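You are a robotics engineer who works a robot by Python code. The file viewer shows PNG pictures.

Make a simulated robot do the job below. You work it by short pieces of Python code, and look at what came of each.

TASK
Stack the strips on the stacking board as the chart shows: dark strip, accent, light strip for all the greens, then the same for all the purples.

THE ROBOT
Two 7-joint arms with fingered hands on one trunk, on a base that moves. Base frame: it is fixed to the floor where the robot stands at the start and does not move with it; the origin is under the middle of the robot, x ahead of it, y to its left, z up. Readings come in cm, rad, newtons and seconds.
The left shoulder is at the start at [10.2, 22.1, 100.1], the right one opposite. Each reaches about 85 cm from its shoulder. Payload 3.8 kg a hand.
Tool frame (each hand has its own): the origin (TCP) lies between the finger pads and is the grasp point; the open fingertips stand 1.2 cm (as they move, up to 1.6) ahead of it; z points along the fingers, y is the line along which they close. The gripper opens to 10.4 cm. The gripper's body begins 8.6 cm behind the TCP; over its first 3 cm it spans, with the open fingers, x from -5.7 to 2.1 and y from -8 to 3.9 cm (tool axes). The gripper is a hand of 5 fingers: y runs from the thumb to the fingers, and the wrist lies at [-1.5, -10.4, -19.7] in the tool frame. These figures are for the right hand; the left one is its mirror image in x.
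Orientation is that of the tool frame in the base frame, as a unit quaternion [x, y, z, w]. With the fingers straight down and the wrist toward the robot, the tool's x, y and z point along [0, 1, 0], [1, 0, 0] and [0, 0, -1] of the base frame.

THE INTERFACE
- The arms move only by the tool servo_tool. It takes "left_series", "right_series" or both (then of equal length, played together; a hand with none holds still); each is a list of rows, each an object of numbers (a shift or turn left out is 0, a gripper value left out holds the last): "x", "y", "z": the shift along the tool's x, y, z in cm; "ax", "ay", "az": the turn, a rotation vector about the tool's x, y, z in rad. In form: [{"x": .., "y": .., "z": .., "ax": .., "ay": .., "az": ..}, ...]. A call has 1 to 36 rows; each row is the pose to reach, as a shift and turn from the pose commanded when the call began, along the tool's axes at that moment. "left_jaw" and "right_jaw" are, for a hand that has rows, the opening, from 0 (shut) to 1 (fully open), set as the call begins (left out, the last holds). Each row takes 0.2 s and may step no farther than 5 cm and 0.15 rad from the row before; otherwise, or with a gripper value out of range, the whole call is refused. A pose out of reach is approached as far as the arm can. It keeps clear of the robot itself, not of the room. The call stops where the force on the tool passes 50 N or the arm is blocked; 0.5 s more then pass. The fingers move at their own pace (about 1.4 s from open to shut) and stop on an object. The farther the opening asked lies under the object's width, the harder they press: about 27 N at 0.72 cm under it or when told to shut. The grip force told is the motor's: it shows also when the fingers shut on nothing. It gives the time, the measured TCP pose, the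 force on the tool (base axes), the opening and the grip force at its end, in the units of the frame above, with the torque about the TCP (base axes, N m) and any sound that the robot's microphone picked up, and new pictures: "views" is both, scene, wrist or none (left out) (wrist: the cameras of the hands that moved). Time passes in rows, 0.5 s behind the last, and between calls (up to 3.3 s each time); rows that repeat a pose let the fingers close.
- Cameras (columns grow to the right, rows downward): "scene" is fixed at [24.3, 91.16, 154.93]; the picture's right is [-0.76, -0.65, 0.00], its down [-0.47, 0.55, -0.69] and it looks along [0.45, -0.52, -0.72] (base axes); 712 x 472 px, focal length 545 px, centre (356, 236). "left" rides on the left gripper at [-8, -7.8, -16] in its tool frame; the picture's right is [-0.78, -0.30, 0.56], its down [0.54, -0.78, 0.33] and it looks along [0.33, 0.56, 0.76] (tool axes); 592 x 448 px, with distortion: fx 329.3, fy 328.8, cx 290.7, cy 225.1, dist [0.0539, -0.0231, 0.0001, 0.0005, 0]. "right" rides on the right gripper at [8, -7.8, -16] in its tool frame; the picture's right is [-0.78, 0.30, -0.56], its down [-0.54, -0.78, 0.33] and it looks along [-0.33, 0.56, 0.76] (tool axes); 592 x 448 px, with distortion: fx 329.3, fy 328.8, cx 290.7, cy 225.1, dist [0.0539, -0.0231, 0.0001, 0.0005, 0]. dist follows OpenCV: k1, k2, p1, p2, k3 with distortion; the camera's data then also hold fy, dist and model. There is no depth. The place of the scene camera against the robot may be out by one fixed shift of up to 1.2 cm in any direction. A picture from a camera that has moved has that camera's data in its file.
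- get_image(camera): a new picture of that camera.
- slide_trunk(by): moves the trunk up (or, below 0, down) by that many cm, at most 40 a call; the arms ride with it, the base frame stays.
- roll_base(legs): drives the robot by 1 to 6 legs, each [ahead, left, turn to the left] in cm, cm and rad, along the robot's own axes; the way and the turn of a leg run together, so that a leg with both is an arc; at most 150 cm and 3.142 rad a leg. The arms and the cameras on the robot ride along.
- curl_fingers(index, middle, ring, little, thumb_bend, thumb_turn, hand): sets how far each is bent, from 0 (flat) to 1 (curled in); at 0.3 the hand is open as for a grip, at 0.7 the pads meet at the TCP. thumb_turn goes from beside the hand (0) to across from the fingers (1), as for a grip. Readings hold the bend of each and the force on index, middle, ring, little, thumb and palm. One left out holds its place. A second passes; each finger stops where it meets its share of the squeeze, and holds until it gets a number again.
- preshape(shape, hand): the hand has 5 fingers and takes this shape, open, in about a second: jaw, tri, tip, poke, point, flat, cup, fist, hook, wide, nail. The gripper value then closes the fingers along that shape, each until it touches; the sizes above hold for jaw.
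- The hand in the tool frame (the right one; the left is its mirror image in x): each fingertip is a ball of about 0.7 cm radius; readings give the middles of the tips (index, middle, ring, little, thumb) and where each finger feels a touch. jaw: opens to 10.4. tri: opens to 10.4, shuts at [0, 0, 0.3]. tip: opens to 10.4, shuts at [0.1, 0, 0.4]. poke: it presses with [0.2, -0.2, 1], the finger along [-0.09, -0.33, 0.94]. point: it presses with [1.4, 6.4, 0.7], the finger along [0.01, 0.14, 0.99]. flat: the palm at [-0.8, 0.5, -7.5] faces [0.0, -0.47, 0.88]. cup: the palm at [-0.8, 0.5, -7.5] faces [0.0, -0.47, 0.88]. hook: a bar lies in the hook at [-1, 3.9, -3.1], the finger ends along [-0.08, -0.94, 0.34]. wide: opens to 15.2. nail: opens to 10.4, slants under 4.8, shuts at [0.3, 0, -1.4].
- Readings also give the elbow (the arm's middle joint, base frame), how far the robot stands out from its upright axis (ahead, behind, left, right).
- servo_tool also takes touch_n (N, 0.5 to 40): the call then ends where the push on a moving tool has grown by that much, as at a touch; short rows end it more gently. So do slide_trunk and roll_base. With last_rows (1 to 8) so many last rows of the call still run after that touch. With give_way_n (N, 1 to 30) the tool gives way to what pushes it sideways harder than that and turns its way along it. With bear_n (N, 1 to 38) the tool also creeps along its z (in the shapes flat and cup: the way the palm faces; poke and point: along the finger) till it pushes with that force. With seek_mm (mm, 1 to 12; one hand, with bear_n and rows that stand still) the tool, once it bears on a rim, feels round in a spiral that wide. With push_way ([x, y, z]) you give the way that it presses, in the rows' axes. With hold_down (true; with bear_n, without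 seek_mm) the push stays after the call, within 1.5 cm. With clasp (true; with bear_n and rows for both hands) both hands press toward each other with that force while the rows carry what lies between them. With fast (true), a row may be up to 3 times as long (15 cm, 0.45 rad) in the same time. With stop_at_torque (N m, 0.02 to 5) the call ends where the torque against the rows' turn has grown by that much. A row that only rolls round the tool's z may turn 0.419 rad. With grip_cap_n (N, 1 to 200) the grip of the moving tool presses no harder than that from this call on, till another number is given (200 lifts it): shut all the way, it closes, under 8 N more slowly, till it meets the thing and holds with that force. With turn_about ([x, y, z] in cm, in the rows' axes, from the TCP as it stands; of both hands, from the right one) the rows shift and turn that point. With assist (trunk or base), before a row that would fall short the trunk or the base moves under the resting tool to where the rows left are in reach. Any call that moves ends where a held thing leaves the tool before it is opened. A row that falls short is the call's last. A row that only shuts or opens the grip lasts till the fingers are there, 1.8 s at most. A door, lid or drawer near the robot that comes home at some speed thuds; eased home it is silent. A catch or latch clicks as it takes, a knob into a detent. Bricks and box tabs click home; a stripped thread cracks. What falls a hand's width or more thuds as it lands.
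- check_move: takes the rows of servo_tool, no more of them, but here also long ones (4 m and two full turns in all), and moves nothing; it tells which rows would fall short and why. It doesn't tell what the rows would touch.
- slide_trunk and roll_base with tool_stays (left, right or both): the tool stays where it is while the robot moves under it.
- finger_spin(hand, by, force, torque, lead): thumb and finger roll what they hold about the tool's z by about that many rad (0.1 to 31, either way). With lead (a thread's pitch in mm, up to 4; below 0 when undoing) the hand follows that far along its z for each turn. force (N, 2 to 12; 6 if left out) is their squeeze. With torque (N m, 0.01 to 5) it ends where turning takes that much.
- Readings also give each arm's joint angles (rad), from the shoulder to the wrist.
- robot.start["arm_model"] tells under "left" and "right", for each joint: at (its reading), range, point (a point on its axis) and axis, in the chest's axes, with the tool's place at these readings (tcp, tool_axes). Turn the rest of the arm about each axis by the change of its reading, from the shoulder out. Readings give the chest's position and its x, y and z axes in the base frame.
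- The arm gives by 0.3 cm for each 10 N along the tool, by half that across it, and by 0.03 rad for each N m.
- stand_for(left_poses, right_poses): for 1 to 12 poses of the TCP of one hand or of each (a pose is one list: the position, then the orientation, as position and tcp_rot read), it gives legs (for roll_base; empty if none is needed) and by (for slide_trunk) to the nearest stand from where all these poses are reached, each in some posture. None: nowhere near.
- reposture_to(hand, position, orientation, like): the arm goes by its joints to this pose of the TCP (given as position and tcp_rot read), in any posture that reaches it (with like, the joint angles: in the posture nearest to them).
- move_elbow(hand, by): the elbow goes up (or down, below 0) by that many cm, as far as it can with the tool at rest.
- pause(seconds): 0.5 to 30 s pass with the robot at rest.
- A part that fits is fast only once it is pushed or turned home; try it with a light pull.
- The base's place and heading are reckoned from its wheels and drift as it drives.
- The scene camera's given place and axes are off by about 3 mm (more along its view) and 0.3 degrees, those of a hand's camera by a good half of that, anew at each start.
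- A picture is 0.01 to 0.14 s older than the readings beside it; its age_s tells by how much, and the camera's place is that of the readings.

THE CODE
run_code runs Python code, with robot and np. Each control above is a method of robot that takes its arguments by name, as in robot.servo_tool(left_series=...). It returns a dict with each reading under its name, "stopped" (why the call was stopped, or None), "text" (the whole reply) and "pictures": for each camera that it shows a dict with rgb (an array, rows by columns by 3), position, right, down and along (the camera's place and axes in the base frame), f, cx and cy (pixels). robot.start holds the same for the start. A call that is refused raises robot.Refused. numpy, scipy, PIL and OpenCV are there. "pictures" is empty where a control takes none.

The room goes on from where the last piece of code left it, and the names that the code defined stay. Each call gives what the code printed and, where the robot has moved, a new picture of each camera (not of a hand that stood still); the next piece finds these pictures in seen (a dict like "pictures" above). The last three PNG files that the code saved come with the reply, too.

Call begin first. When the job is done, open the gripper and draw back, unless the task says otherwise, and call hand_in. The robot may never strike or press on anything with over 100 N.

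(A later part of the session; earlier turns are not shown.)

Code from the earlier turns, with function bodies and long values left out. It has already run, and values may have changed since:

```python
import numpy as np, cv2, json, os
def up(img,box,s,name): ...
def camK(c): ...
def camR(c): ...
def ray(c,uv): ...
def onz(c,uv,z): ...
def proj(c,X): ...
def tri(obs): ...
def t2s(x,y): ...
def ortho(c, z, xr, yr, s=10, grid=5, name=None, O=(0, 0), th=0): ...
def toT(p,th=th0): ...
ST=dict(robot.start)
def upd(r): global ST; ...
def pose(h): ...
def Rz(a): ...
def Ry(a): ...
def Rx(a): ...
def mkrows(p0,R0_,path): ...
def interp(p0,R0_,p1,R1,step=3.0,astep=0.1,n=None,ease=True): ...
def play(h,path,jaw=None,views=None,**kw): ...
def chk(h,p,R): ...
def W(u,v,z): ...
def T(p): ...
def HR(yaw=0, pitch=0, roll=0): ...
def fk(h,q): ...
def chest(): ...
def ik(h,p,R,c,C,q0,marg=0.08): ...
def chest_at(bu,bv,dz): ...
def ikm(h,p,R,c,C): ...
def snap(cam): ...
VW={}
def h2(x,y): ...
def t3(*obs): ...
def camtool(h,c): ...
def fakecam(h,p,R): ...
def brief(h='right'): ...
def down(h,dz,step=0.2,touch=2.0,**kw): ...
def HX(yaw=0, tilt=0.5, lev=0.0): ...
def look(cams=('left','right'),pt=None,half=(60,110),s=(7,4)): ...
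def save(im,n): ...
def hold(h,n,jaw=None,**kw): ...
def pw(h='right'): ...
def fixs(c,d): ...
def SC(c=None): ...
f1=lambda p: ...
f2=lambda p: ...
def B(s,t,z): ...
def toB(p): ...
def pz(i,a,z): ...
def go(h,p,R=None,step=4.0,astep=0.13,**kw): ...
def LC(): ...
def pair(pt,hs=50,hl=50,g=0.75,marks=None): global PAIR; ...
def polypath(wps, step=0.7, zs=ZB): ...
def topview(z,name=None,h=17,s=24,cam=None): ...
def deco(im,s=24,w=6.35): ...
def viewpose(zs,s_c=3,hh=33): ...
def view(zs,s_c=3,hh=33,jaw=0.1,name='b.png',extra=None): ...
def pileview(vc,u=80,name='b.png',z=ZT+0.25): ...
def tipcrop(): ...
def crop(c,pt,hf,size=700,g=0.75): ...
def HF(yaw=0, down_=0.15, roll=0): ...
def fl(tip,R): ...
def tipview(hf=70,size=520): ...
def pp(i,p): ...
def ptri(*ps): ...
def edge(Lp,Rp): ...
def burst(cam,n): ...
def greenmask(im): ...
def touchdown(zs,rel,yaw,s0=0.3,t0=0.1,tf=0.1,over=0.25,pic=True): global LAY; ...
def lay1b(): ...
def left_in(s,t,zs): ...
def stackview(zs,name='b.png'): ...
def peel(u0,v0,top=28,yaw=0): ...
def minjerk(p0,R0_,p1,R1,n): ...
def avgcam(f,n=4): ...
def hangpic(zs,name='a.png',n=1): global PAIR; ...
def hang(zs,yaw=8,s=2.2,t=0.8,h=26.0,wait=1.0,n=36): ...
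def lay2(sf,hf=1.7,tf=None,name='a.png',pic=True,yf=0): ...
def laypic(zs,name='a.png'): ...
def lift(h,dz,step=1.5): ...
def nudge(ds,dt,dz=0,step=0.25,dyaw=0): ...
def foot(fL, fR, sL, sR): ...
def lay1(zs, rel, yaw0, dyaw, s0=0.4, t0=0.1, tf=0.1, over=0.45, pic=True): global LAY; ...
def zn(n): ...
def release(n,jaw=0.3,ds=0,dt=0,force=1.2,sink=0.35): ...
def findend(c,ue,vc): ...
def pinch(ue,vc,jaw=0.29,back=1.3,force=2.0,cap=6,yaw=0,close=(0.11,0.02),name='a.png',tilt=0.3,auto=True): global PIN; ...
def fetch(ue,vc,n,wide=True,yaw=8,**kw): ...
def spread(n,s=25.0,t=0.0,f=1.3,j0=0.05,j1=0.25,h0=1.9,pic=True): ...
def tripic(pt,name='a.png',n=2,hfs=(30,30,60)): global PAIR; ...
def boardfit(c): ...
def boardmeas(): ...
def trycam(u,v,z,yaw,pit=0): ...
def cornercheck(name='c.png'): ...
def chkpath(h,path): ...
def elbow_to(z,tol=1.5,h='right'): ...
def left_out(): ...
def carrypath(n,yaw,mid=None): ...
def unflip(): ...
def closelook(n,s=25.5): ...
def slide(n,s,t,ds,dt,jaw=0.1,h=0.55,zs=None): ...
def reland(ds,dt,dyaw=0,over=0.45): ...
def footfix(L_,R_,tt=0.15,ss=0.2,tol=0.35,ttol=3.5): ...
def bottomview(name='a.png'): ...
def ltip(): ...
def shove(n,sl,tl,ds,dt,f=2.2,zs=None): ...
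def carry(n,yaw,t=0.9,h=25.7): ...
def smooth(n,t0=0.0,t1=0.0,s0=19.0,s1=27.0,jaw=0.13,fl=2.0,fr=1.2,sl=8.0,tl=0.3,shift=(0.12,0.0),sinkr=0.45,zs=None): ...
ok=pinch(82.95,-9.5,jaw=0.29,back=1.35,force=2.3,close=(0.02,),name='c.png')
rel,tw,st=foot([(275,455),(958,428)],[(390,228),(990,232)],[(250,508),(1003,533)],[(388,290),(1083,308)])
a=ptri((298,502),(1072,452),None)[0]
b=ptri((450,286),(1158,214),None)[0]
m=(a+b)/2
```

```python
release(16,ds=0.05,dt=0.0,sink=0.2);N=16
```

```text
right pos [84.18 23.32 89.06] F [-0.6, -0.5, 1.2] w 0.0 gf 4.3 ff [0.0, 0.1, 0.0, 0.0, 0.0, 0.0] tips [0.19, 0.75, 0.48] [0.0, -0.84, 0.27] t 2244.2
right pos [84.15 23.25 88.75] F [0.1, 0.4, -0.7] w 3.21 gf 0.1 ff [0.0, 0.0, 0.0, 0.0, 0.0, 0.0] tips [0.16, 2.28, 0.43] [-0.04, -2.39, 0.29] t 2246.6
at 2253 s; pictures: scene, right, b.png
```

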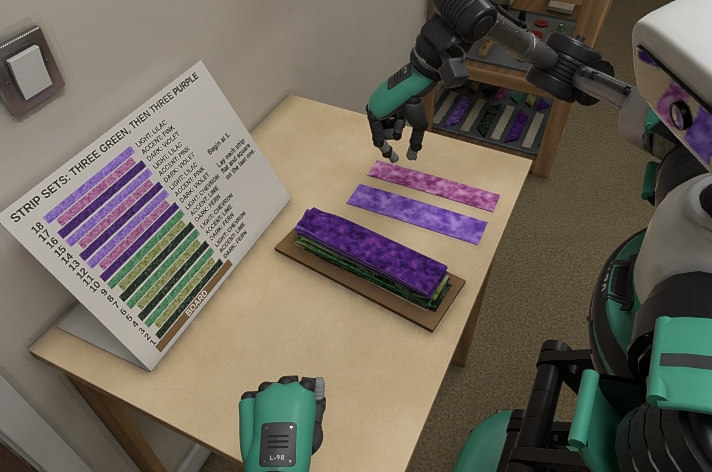

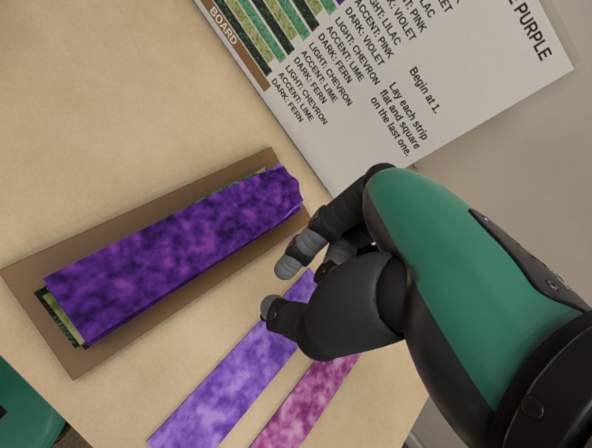

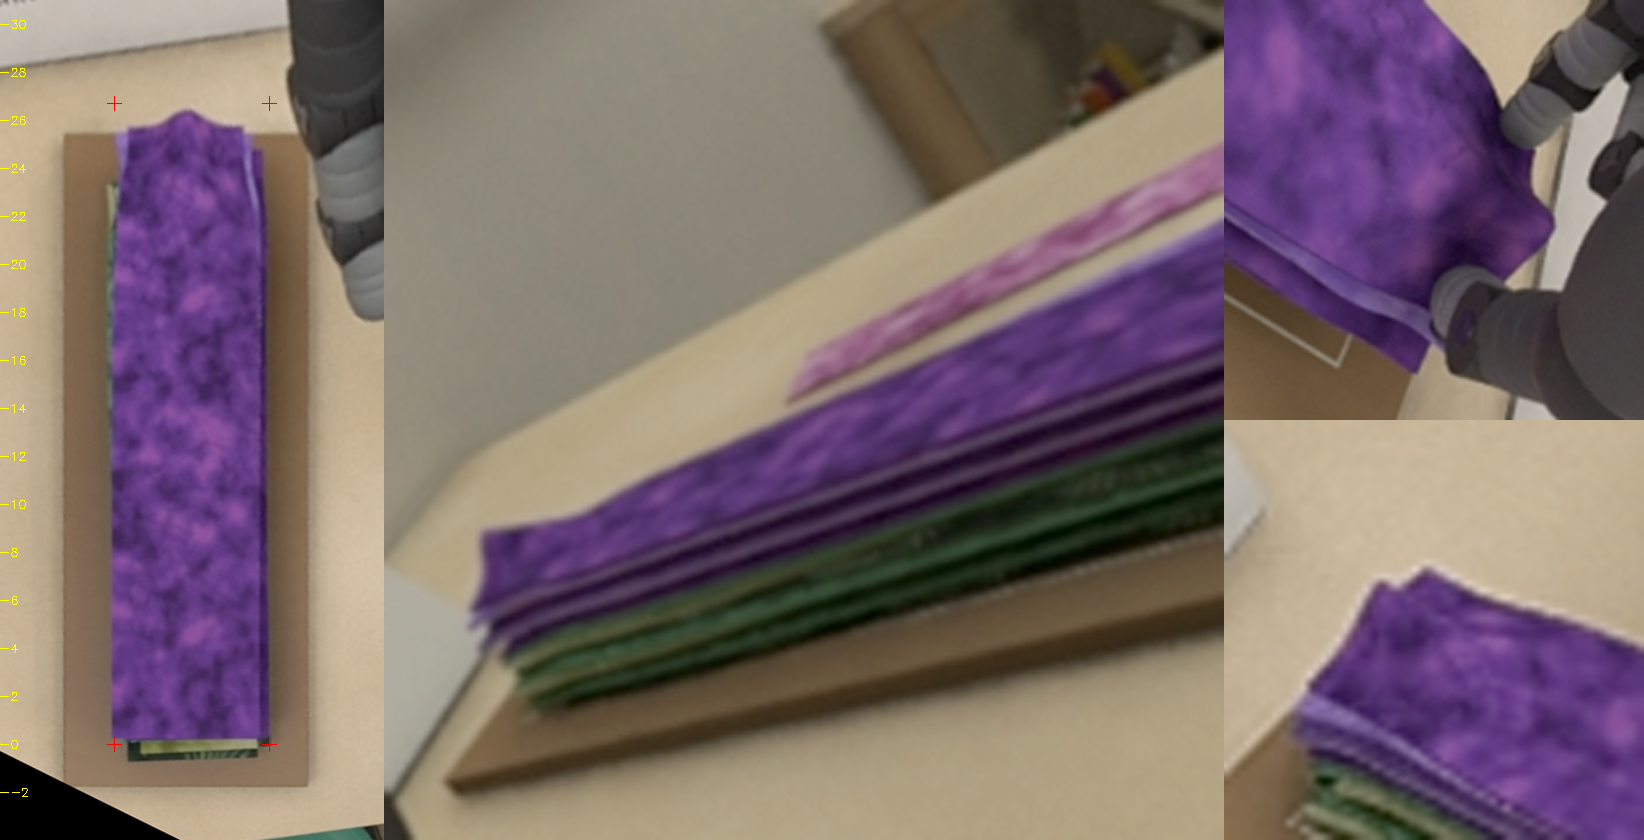

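```python
smooth(16,t0=0.15,t1=0.15,s0=18.5,s1=27.2,tl=0.0,zs=zn(16)-0.4,sinkr=0.4,fr=1.2,shift=(0.2,0.0))
```

```text
left tip [ 7.88  0.07 88.22] [ 7.71  0.12 87.95] [0.5, -0.4, 1.4]
right [27.36  0.07 88.06] [-0.1, 0.0, 0.2] left [ 7.95  0.25 87.64] [1.3, 0.5, 2.0] elbow [ 52.42  -4.83 101.22]
at 2291 s; pictures: scene, right, b.png
```

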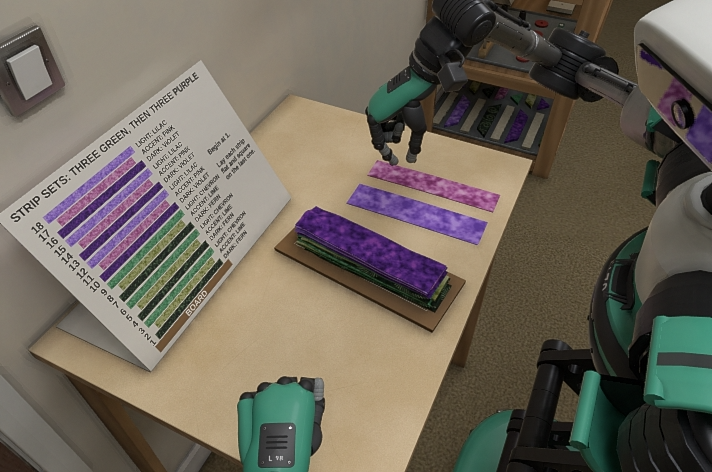

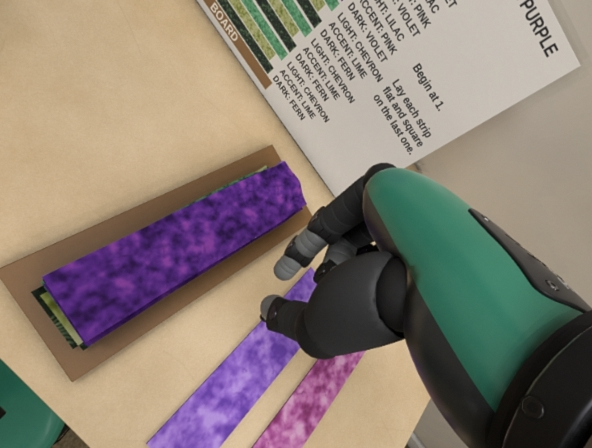

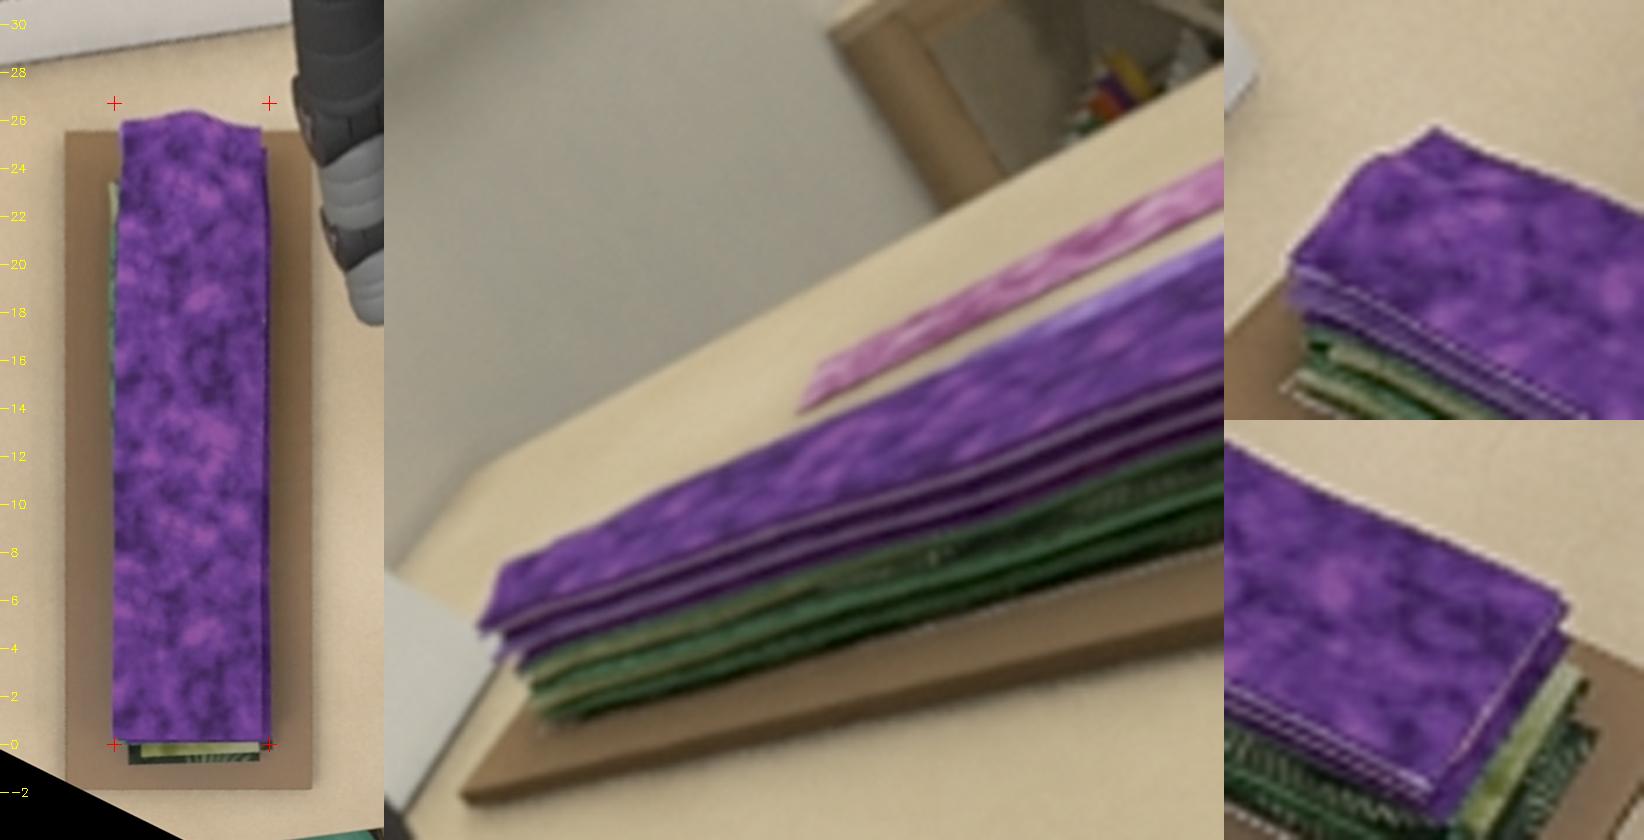

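```python
go('right',W(76,4,98),HX(0,0.3,0.025));elbow_to(102,2.0)
ok=pinch(82.9,-0.4,jaw=0.345,back=1.6,force=2.5,close=(0.18,0.10,0.03),name='c.png');print(ok,T(ST['right_elbow']),ST['right_joint angles'])
```

```text
elbow [ 42.9 -13.8 102.2] [0.866, 1.012, -0.307, 1.724, 1.719, -1.555, -1.211]
end 82.85 -0.24 width 5.42
STOPPED: stopped in row 10 (right hand): the force on the tool changed by as much as was asked; the commanded pose now lies on the row's line, as far along as the tool got
right pos [81.22 -0.05 83.37] F [-0.5, 0.5, 1.9] w 1.37 gf 1.8 ff [0.1, 0.0, 0.0, 0.0, 0.1, 0.0] tips [0.06, 0.86, 0.25] [0.0, -1.28, 0.21] t 2304.2
right pos [81.21 -0.03 83.35] F [-0.8, -0.7, 2.5] w 0.75 gf 0.8 ff [0.0, 0.0, 0.0, 0.0, 0.0, 0.0] tips [0.1, 0.6, 0.27] [0.04, -0.93, 0.18] t 2305.7
right pos [81.07 -0.03 83.26] F [-0.1, 0.5, 1.1] w 0.67 gf 5.9 ff [0.0, 0.0, 0.0, 0.0, 0.0, 0.0] tips [0.21, 0.35, 0.21] [-0.01, -0.65, 0.1] t 2307.1
STOPPED: stopped in row 4 (right hand): the held thing left the tool; the commanded pose is now the measured one
right pos [81.27  0.   83.74] F [0.1, 0.1, 0.3] w 0.66 gf 6.3 ff [0.0, 0.0, 0.0, 0.0, 0.1, 0.0] tips [0.2, 0.43, 0.26] [0.04, -0.88, 0.1] t 2308.2
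False [ 44.39 -10.94  98.6 ] [0.792, 0.86, -0.396, 1.347, 1.599, -1.436, -1.59]
at 2308 s; pictures: scene, right, c.png
```

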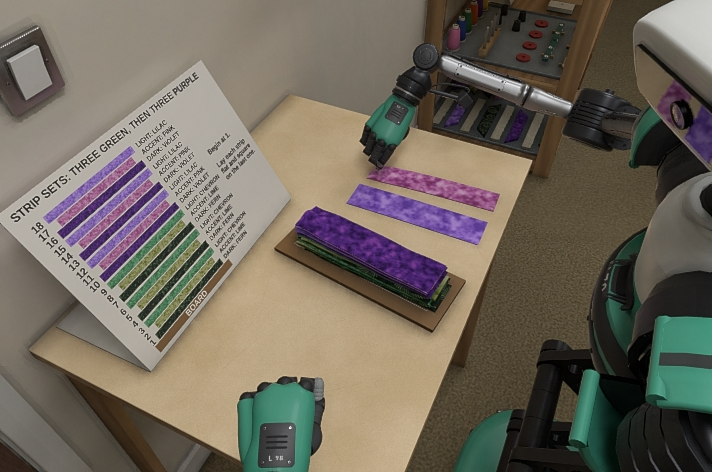

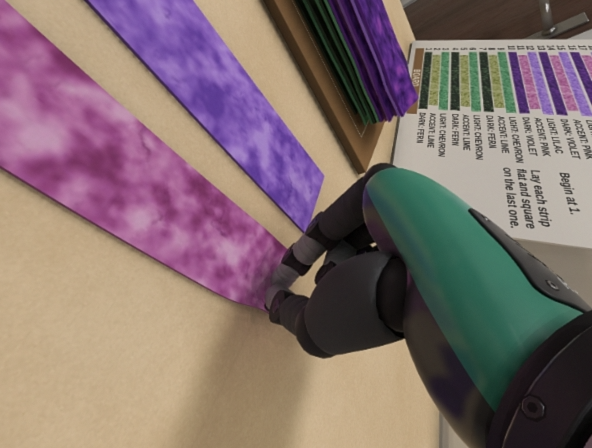

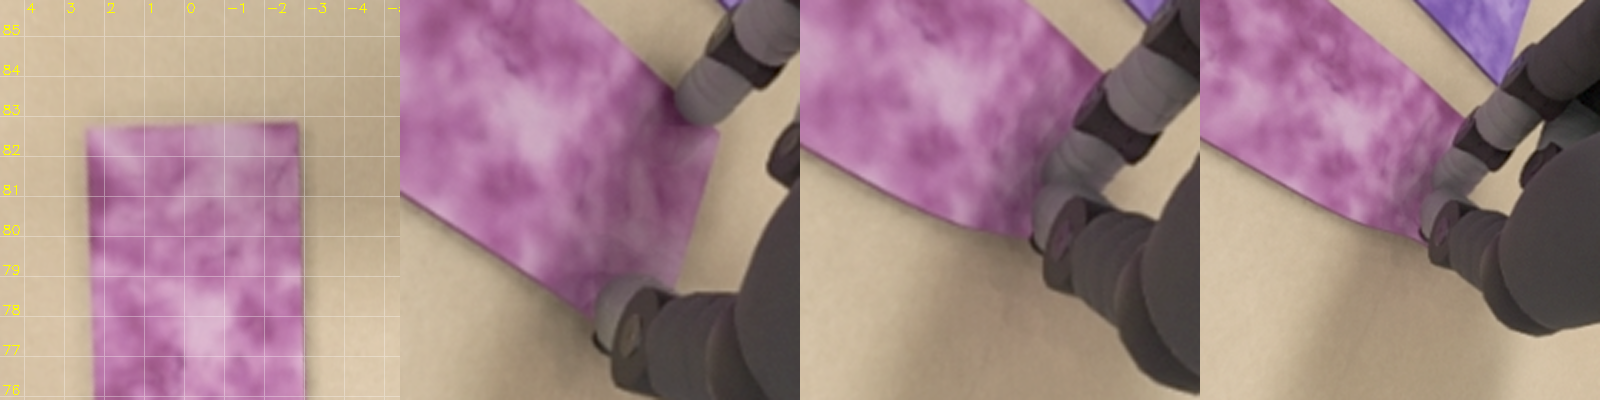

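```python
lift('right',1.5,0.5);lift('right',4);im=pileview(0,u=77);print(findend(VW['pile'],82.9,0.3))
```

```text
(np.float64(82.25), np.float64(0.875), np.float64(4.65))
at 2312 s; pictures: scene, right, b.png
```

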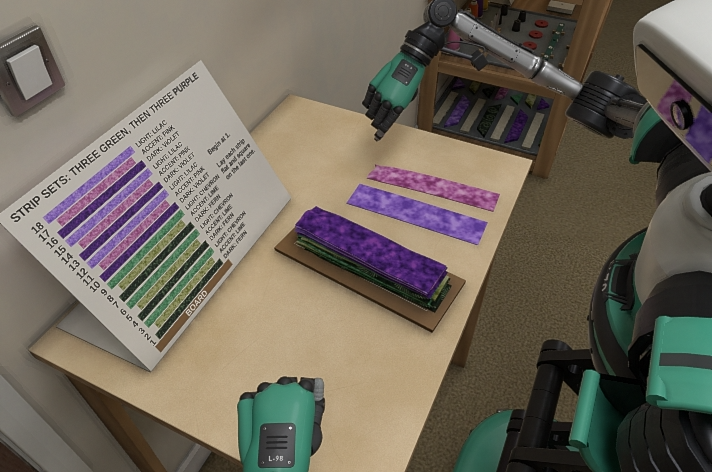

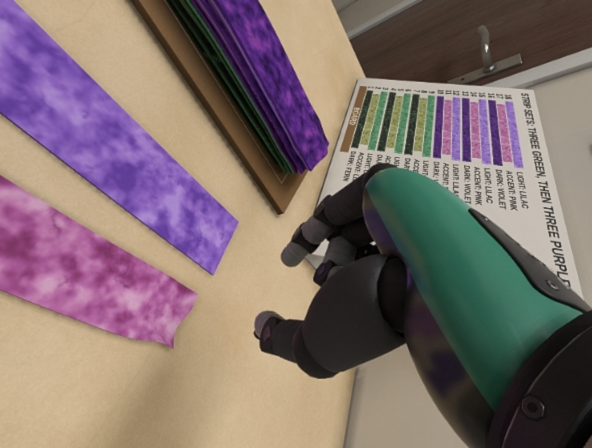

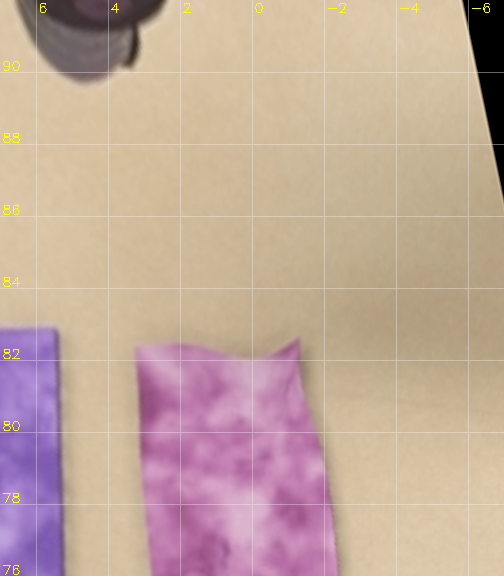

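```python
ok=pinch(82.45,0.72,jaw=0.335,back=1.55,force=2.5,close=(0.18,0.10,0.03),name='c.png',auto=False,yaw=0.06);print(ok,T(ST['right_elbow']),ST['right_joint angles'])
```

```text
STOPPED: stopped in row 11 (right hand): the force on the tool changed by as much as was asked; the commanded pose now lies on the row's line, as far along as the tool got
right pos [81.04  0.77 83.18] F [-0.1, -0.9, 0.3] w 1.53 gf 1.5 ff [0.1, 0.0, 0.0, 0.1, 0.0, 0.1] tips [0.07, 1.1, 0.31] [-0.03, -1.27, 0.21] t 2320.1
right pos [81.03  0.79 83.22] F [0.3, 0.9, 3.3] w 0.72 gf 1.8 ff [0.6, 0.0, 0.1, 0.0, 0.0, 0.0] tips [0.07, 0.89, 0.35] [-0.01, -0.98, 0.21] t 2321.6
right pos [81.05  0.77 83.23] F [-0.4, 0.5, 1.8] w 0.52 gf 6.3 ff [0.1, 0.0, 0.0, 0.1, 0.0, 0.0] tips [0.07, 0.89, 0.35] [0.01, -0.94, 0.39] t 2322.7
right pos [80.05  0.84 87.68] F [-0.1, 0.3, 0.5] w 0.57 gf 1.9 ff [0.0, 0.1, 0.0, 0.1, 0.0, 0.0] tips [0.12, 0.8, 0.47] [-0.02, -0.93, 0.21] t 2324.9
True [ 39.69 -13.11  98.17] [0.56, 0.958, -0.199, 1.627, 1.649, -1.29, -1.676]
at 2325 s; pictures: scene, right, c.png
```

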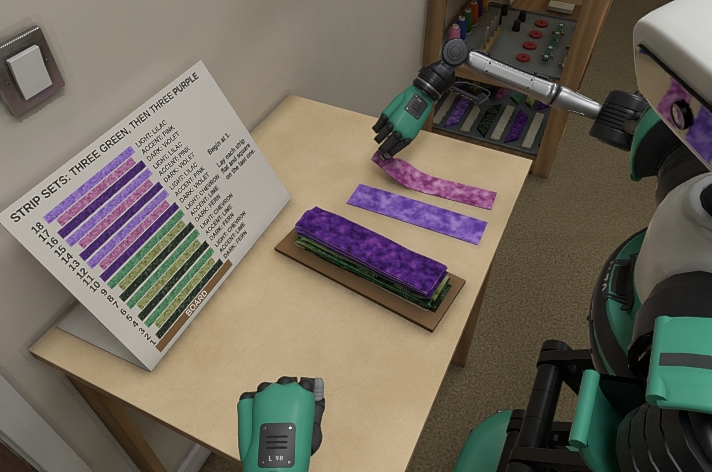

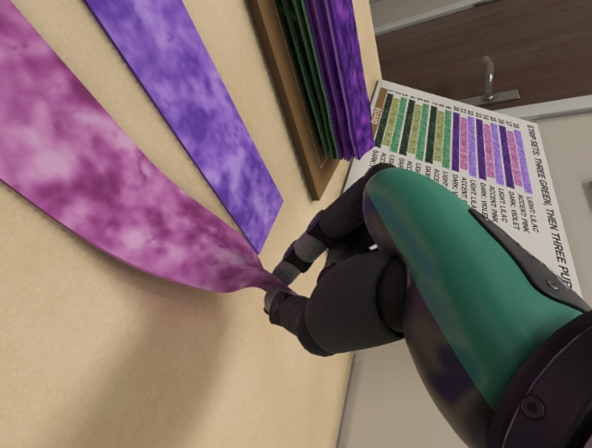

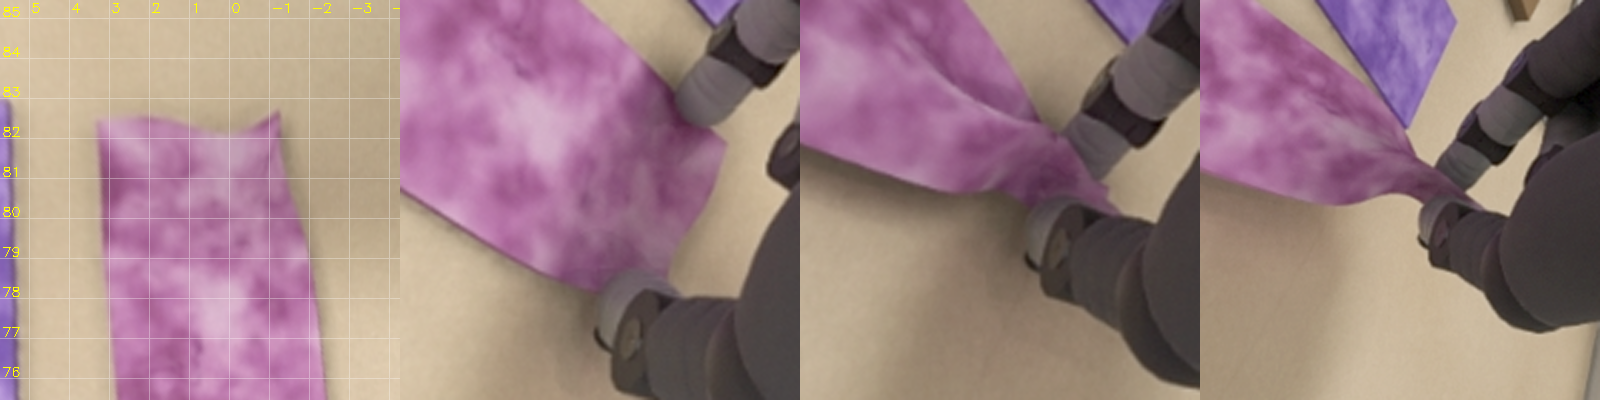

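```python
hold('right',5,jaw=0.0,grip_cap_n=3.5);brief();save(tipview(90,500),'c.png')
PIN['p'][1]-=0.9
tips=np.array(ST['right_fingertips'])
if tips[0,1]-tips[4,1]>1.35: carry(16,5,t=0.8,h=25.0)
```

```text
right pos [80.05  0.86 87.69] F [0.3, 1.0, 0.1] w 0.57 gf 3.0 ff [0.0, 0.1, 0.0, 0.0, 0.0, 0.0] tips [0.12, 0.8, 0.47] [-0.02, -0.93, 0.21] t 2326.1
right pos [ 59.93  -0.27 110.71] F [0.3, 0.3, 0.1] w 0.57 gf 2.6 ff [0.0, 0.1, 0.0, 0.1, 0.0, 0.0] tips [0.12, 0.8, 0.47] [-0.02, -0.93, 0.21] t 2332.9
after peel [-0.047, 1.211, 0.972, 2.166, 2.114, -1.653, -1.131] [ 30.45 -17.79 104.59]
elbow [ 34.3 -15.9 100.9] [0.321, 1.066, 0.717, 2.168, 2.0, -1.817, -1.047]
mid [0.438, 1.47, 0.288, 2.129, 2.112, -1.344, -1.086] [ 33.65 -18.71 111.67]
elbow [ 36.2 -17.8 107.8] [0.635, 1.306, 0.162, 2.129, 1.997, -1.477, -1.016]
elbow [ 39.1 -16.1 104.3] [0.719, 1.133, 0.162, 2.129, 1.888, -1.623, -0.958]
every row is in reach
TCP [  2.48   0.78 113.44]
hang [1.461, 0.721, -0.593, 2.328, 1.545, -1.595, -0.215] [ 53.36  -7.54 109.15]
at 2350 s; pictures: scene, right, c.png, a.png
```

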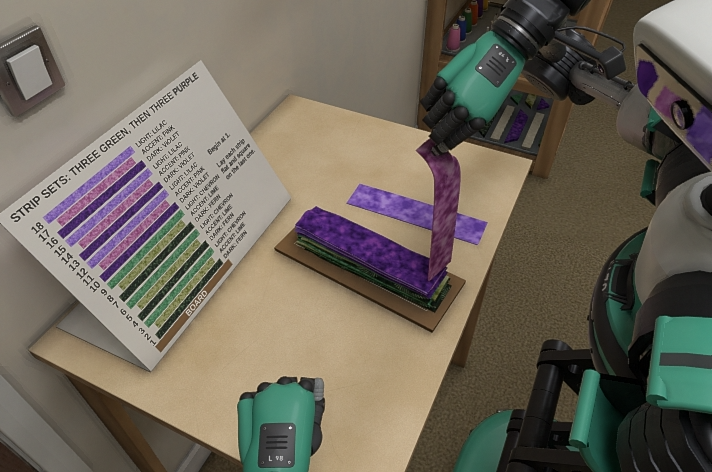

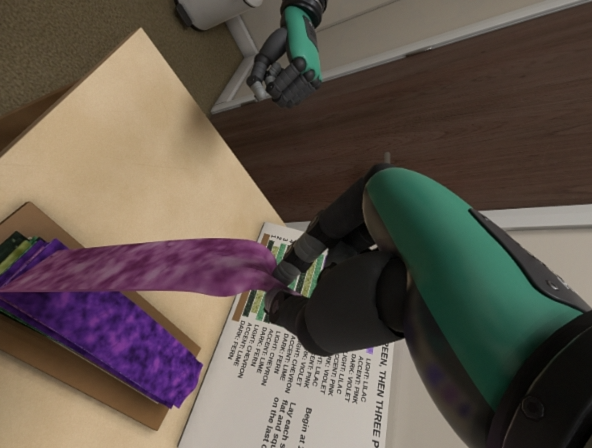

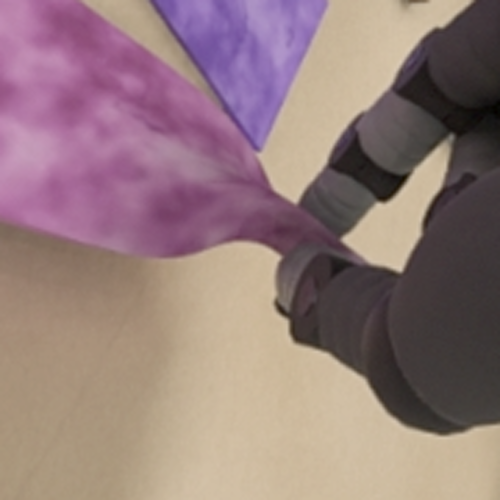

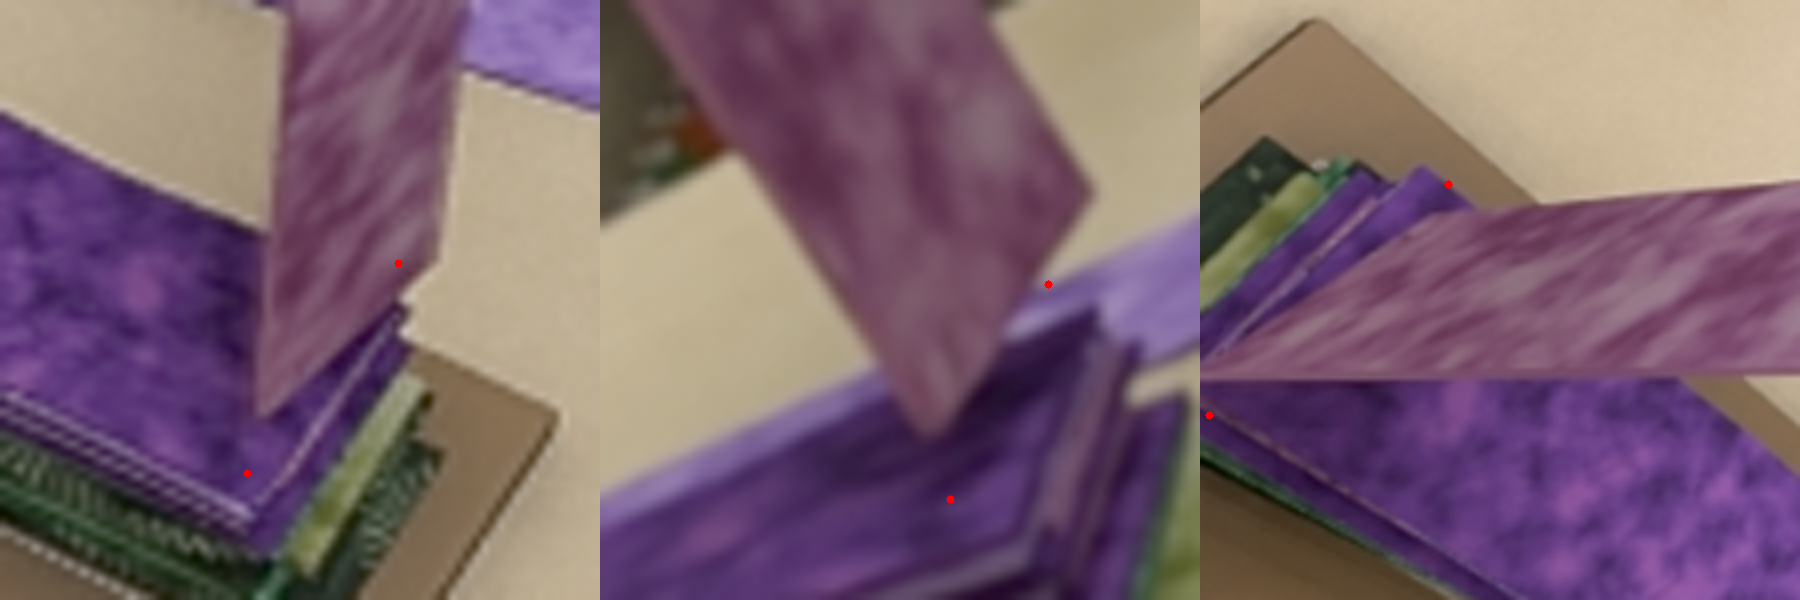

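```python
rel,tw,st=foot([(255,422),(930,445)],[(440,258),(1097,190)],[(250,503),(1025,535)],[(398,297),(1098,305)])
YAW=5+tw*0.95
hang(zn(16)-0.2,yaw=YAW,s=2.3,t=1.2,h=24.8,n=20);print(YAW)
```

```text
foot [ 0.88  2.34 88.99] [-0.42 -2.9  89.59] res 0.9 twist 13.9 rel [ -2.25  -1.06 -24.15] | stack [ 0.32  3.09 87.62] [ 0.22 -2.82 88.07]
TCP [  2.39   1.23 113.32]
18.22530267409215
at 2356 s; pictures: scene, right, a.png
```

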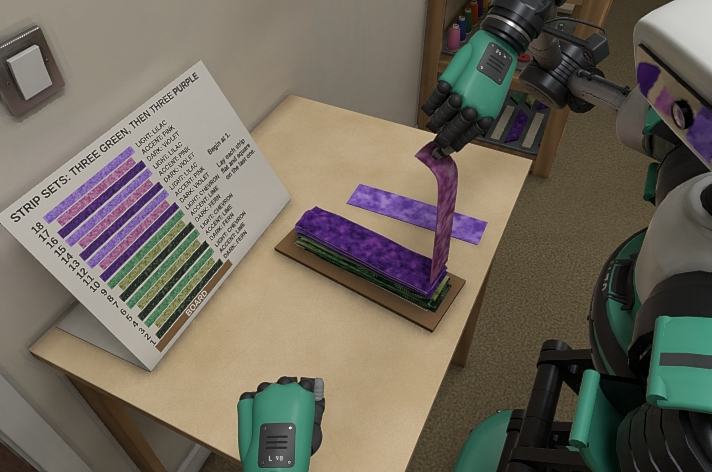

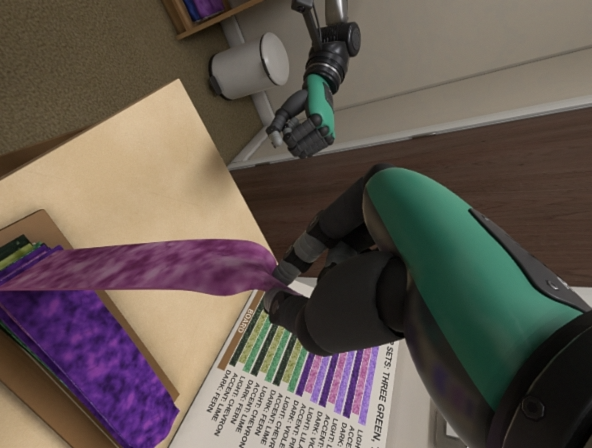

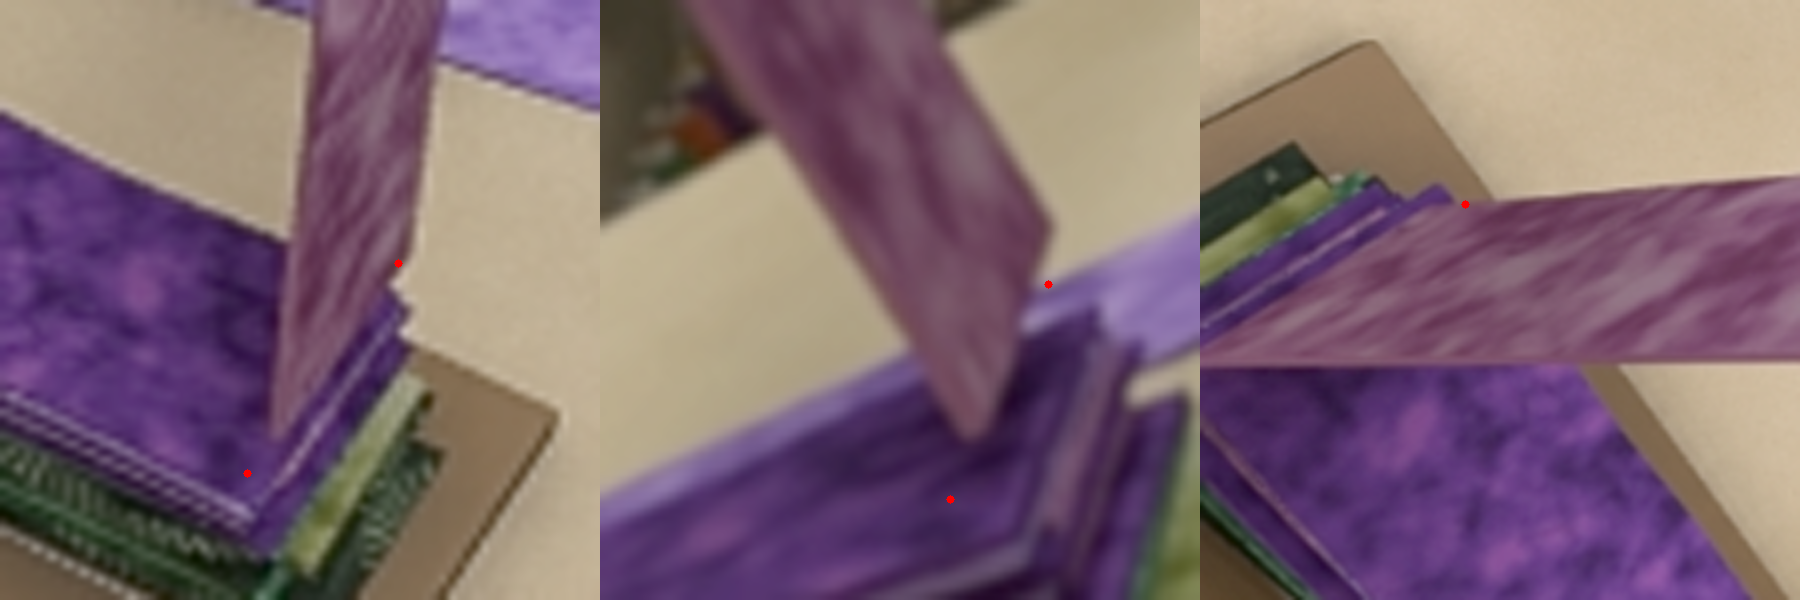

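```python
rel,tw,st=foot([(272,445),(973,450)],[(412,255),(1058,228)],[(250,503),(1025,535)],[(398,297),(1098,305)])
if abs(tw)<8: lay1(st[2],rel,YAW,tw*0.7,s0=0.0,t0=0.0)
```

```text
foot [ 0.42  2.49 88.76] [ 0.16 -2.9  89.33] res 0.8 twist 2.7 rel [ -2.11  -1.43 -24.28] | stack [ 0.32  3.09 87.62] [ 0.22 -2.82 88.07]
touch [-0.12  0.12  0.06]
TCP [ 10.12   1.02 107.31]
at 2368 s; pictures: scene, right, a.png
```

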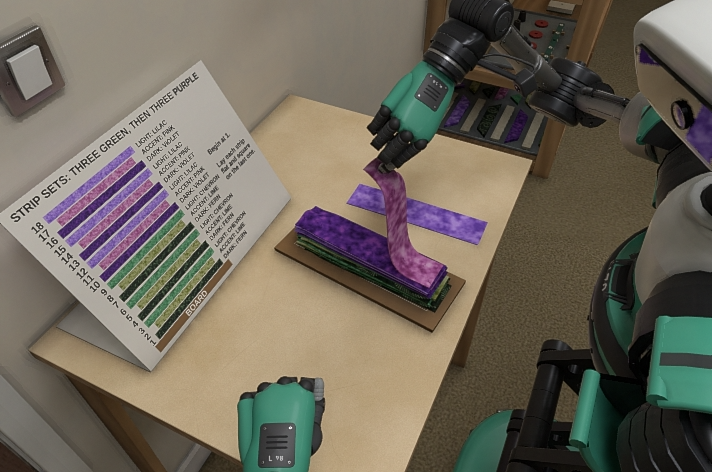

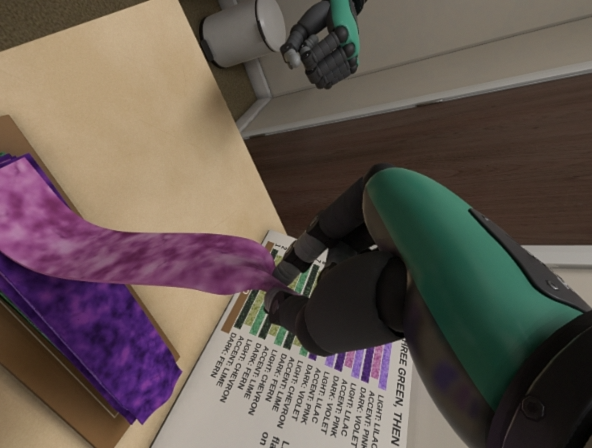

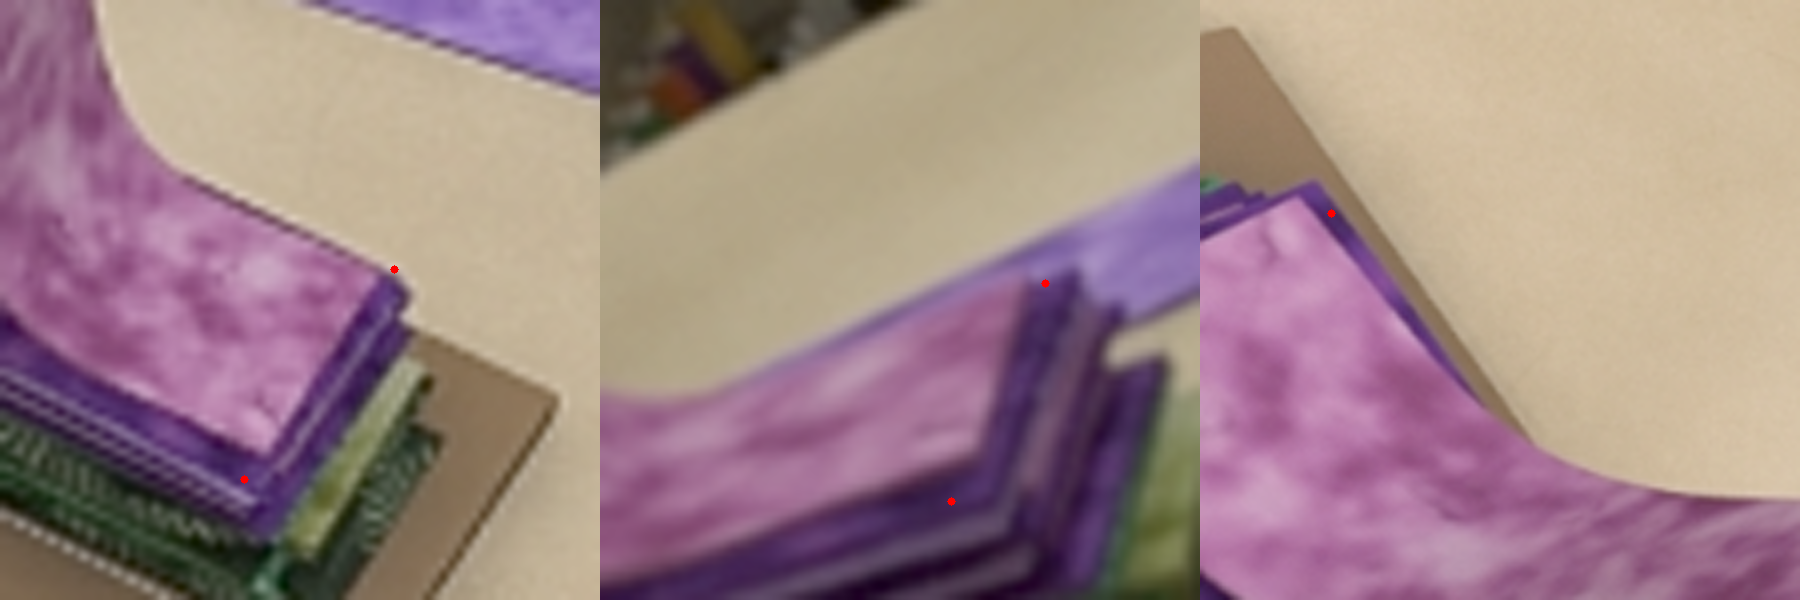

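```python
print(ptri((270,455),(978,456),None)[0],ptri((378,274),(1032,276),None)[0])
lay2(24.6,hf=3.0,tf=0.15);print(ST['right_joint angles'],T(ST['right_elbow']))
```

```text
[ 0.37  2.52 88.02] [ 0.62 -2.62 88.23]
TCP [24.57  0.19 90.92]
[1.072, 0.595, -0.745, 1.614, 1.272, -1.255, -0.873] [52.2  -4.16 99.16]
at 2375 s; pictures: scene, right, a.png
```

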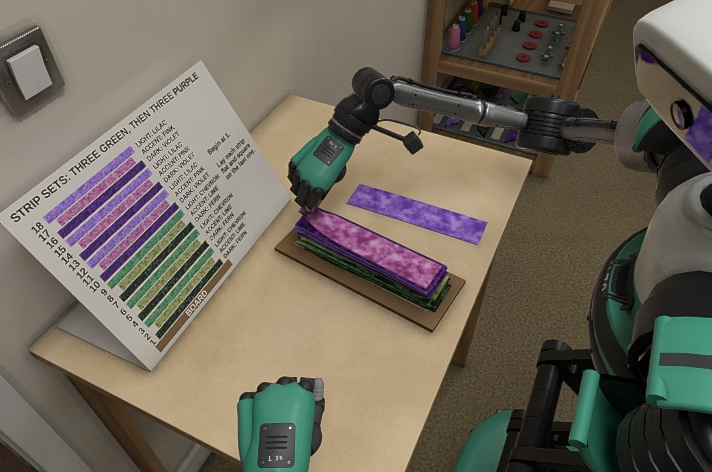

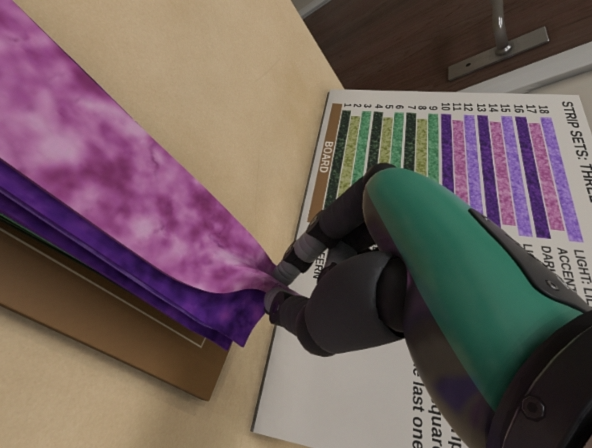

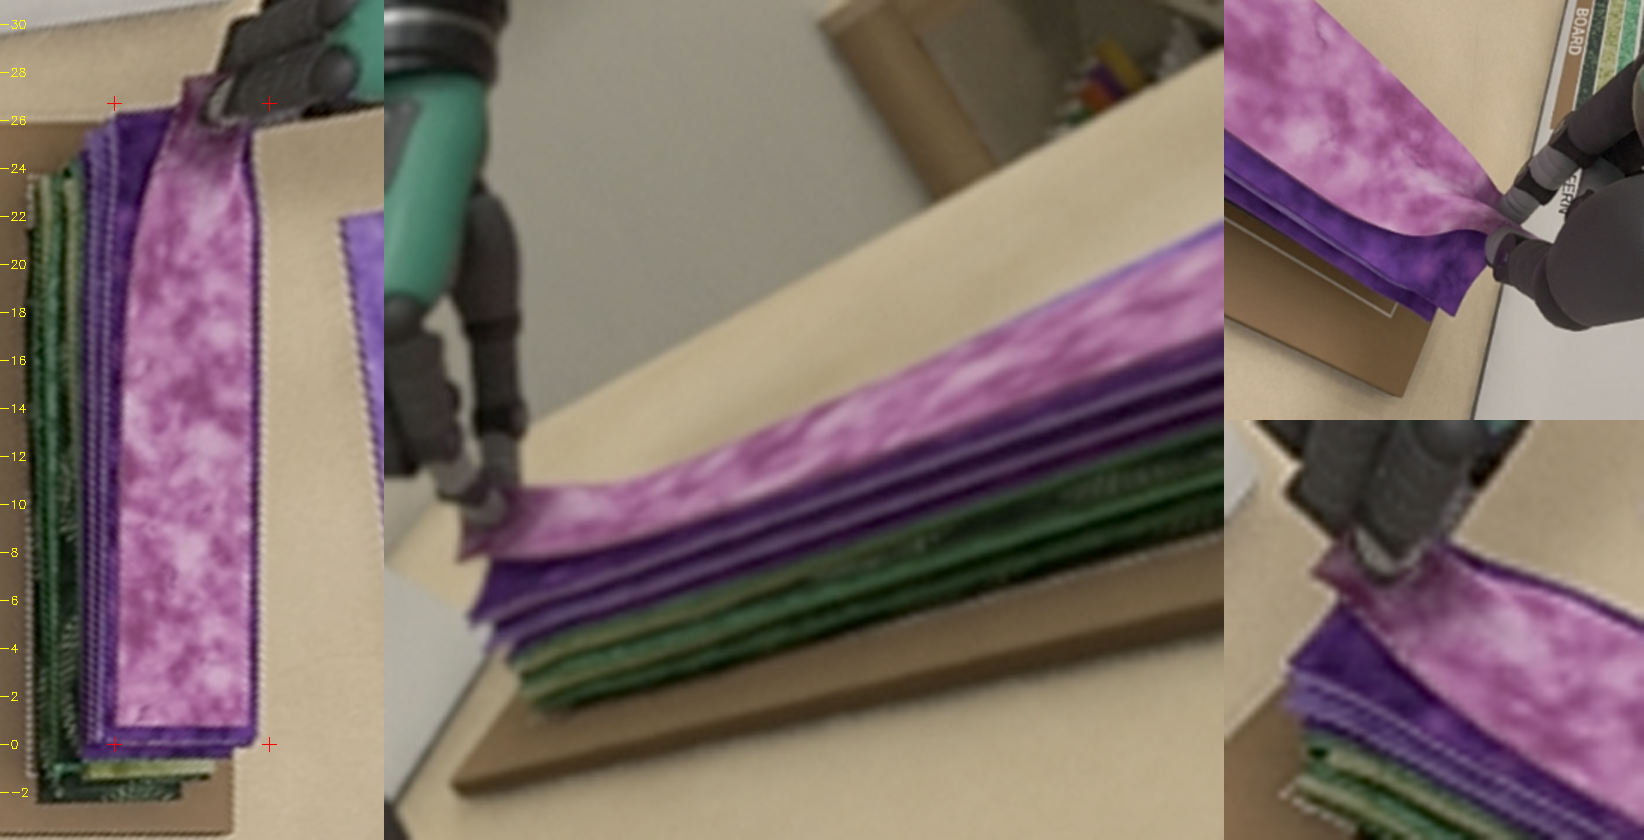

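```python
zs=LAY['zs']
play('right',polypath([(24.6,0.1,2.3,0,0.35)],0.25,zs));tv0=tipview(90,420)
hold('right',6,jaw=0.4);brief();tv=tipview(90,420)
lift('right',1.2,0.5);lift('right',4);N=17
stackview(zn(17)-0.7);save(np.hstack([tv0,tv]),'c.png')
```

```text
right pos [83.87 23.21 90.  ] F [1.2, 1.0, -0.1] w 4.3 gf 0.0 ff [0.1, 0.1, 0.0, 0.0, 0.0, 0.0] tips [0.04, 2.77, 0.43] [-0.07, -2.85, 0.38] t 2378.1
at 2384 s; pictures: scene, right, b.png, c.png
```

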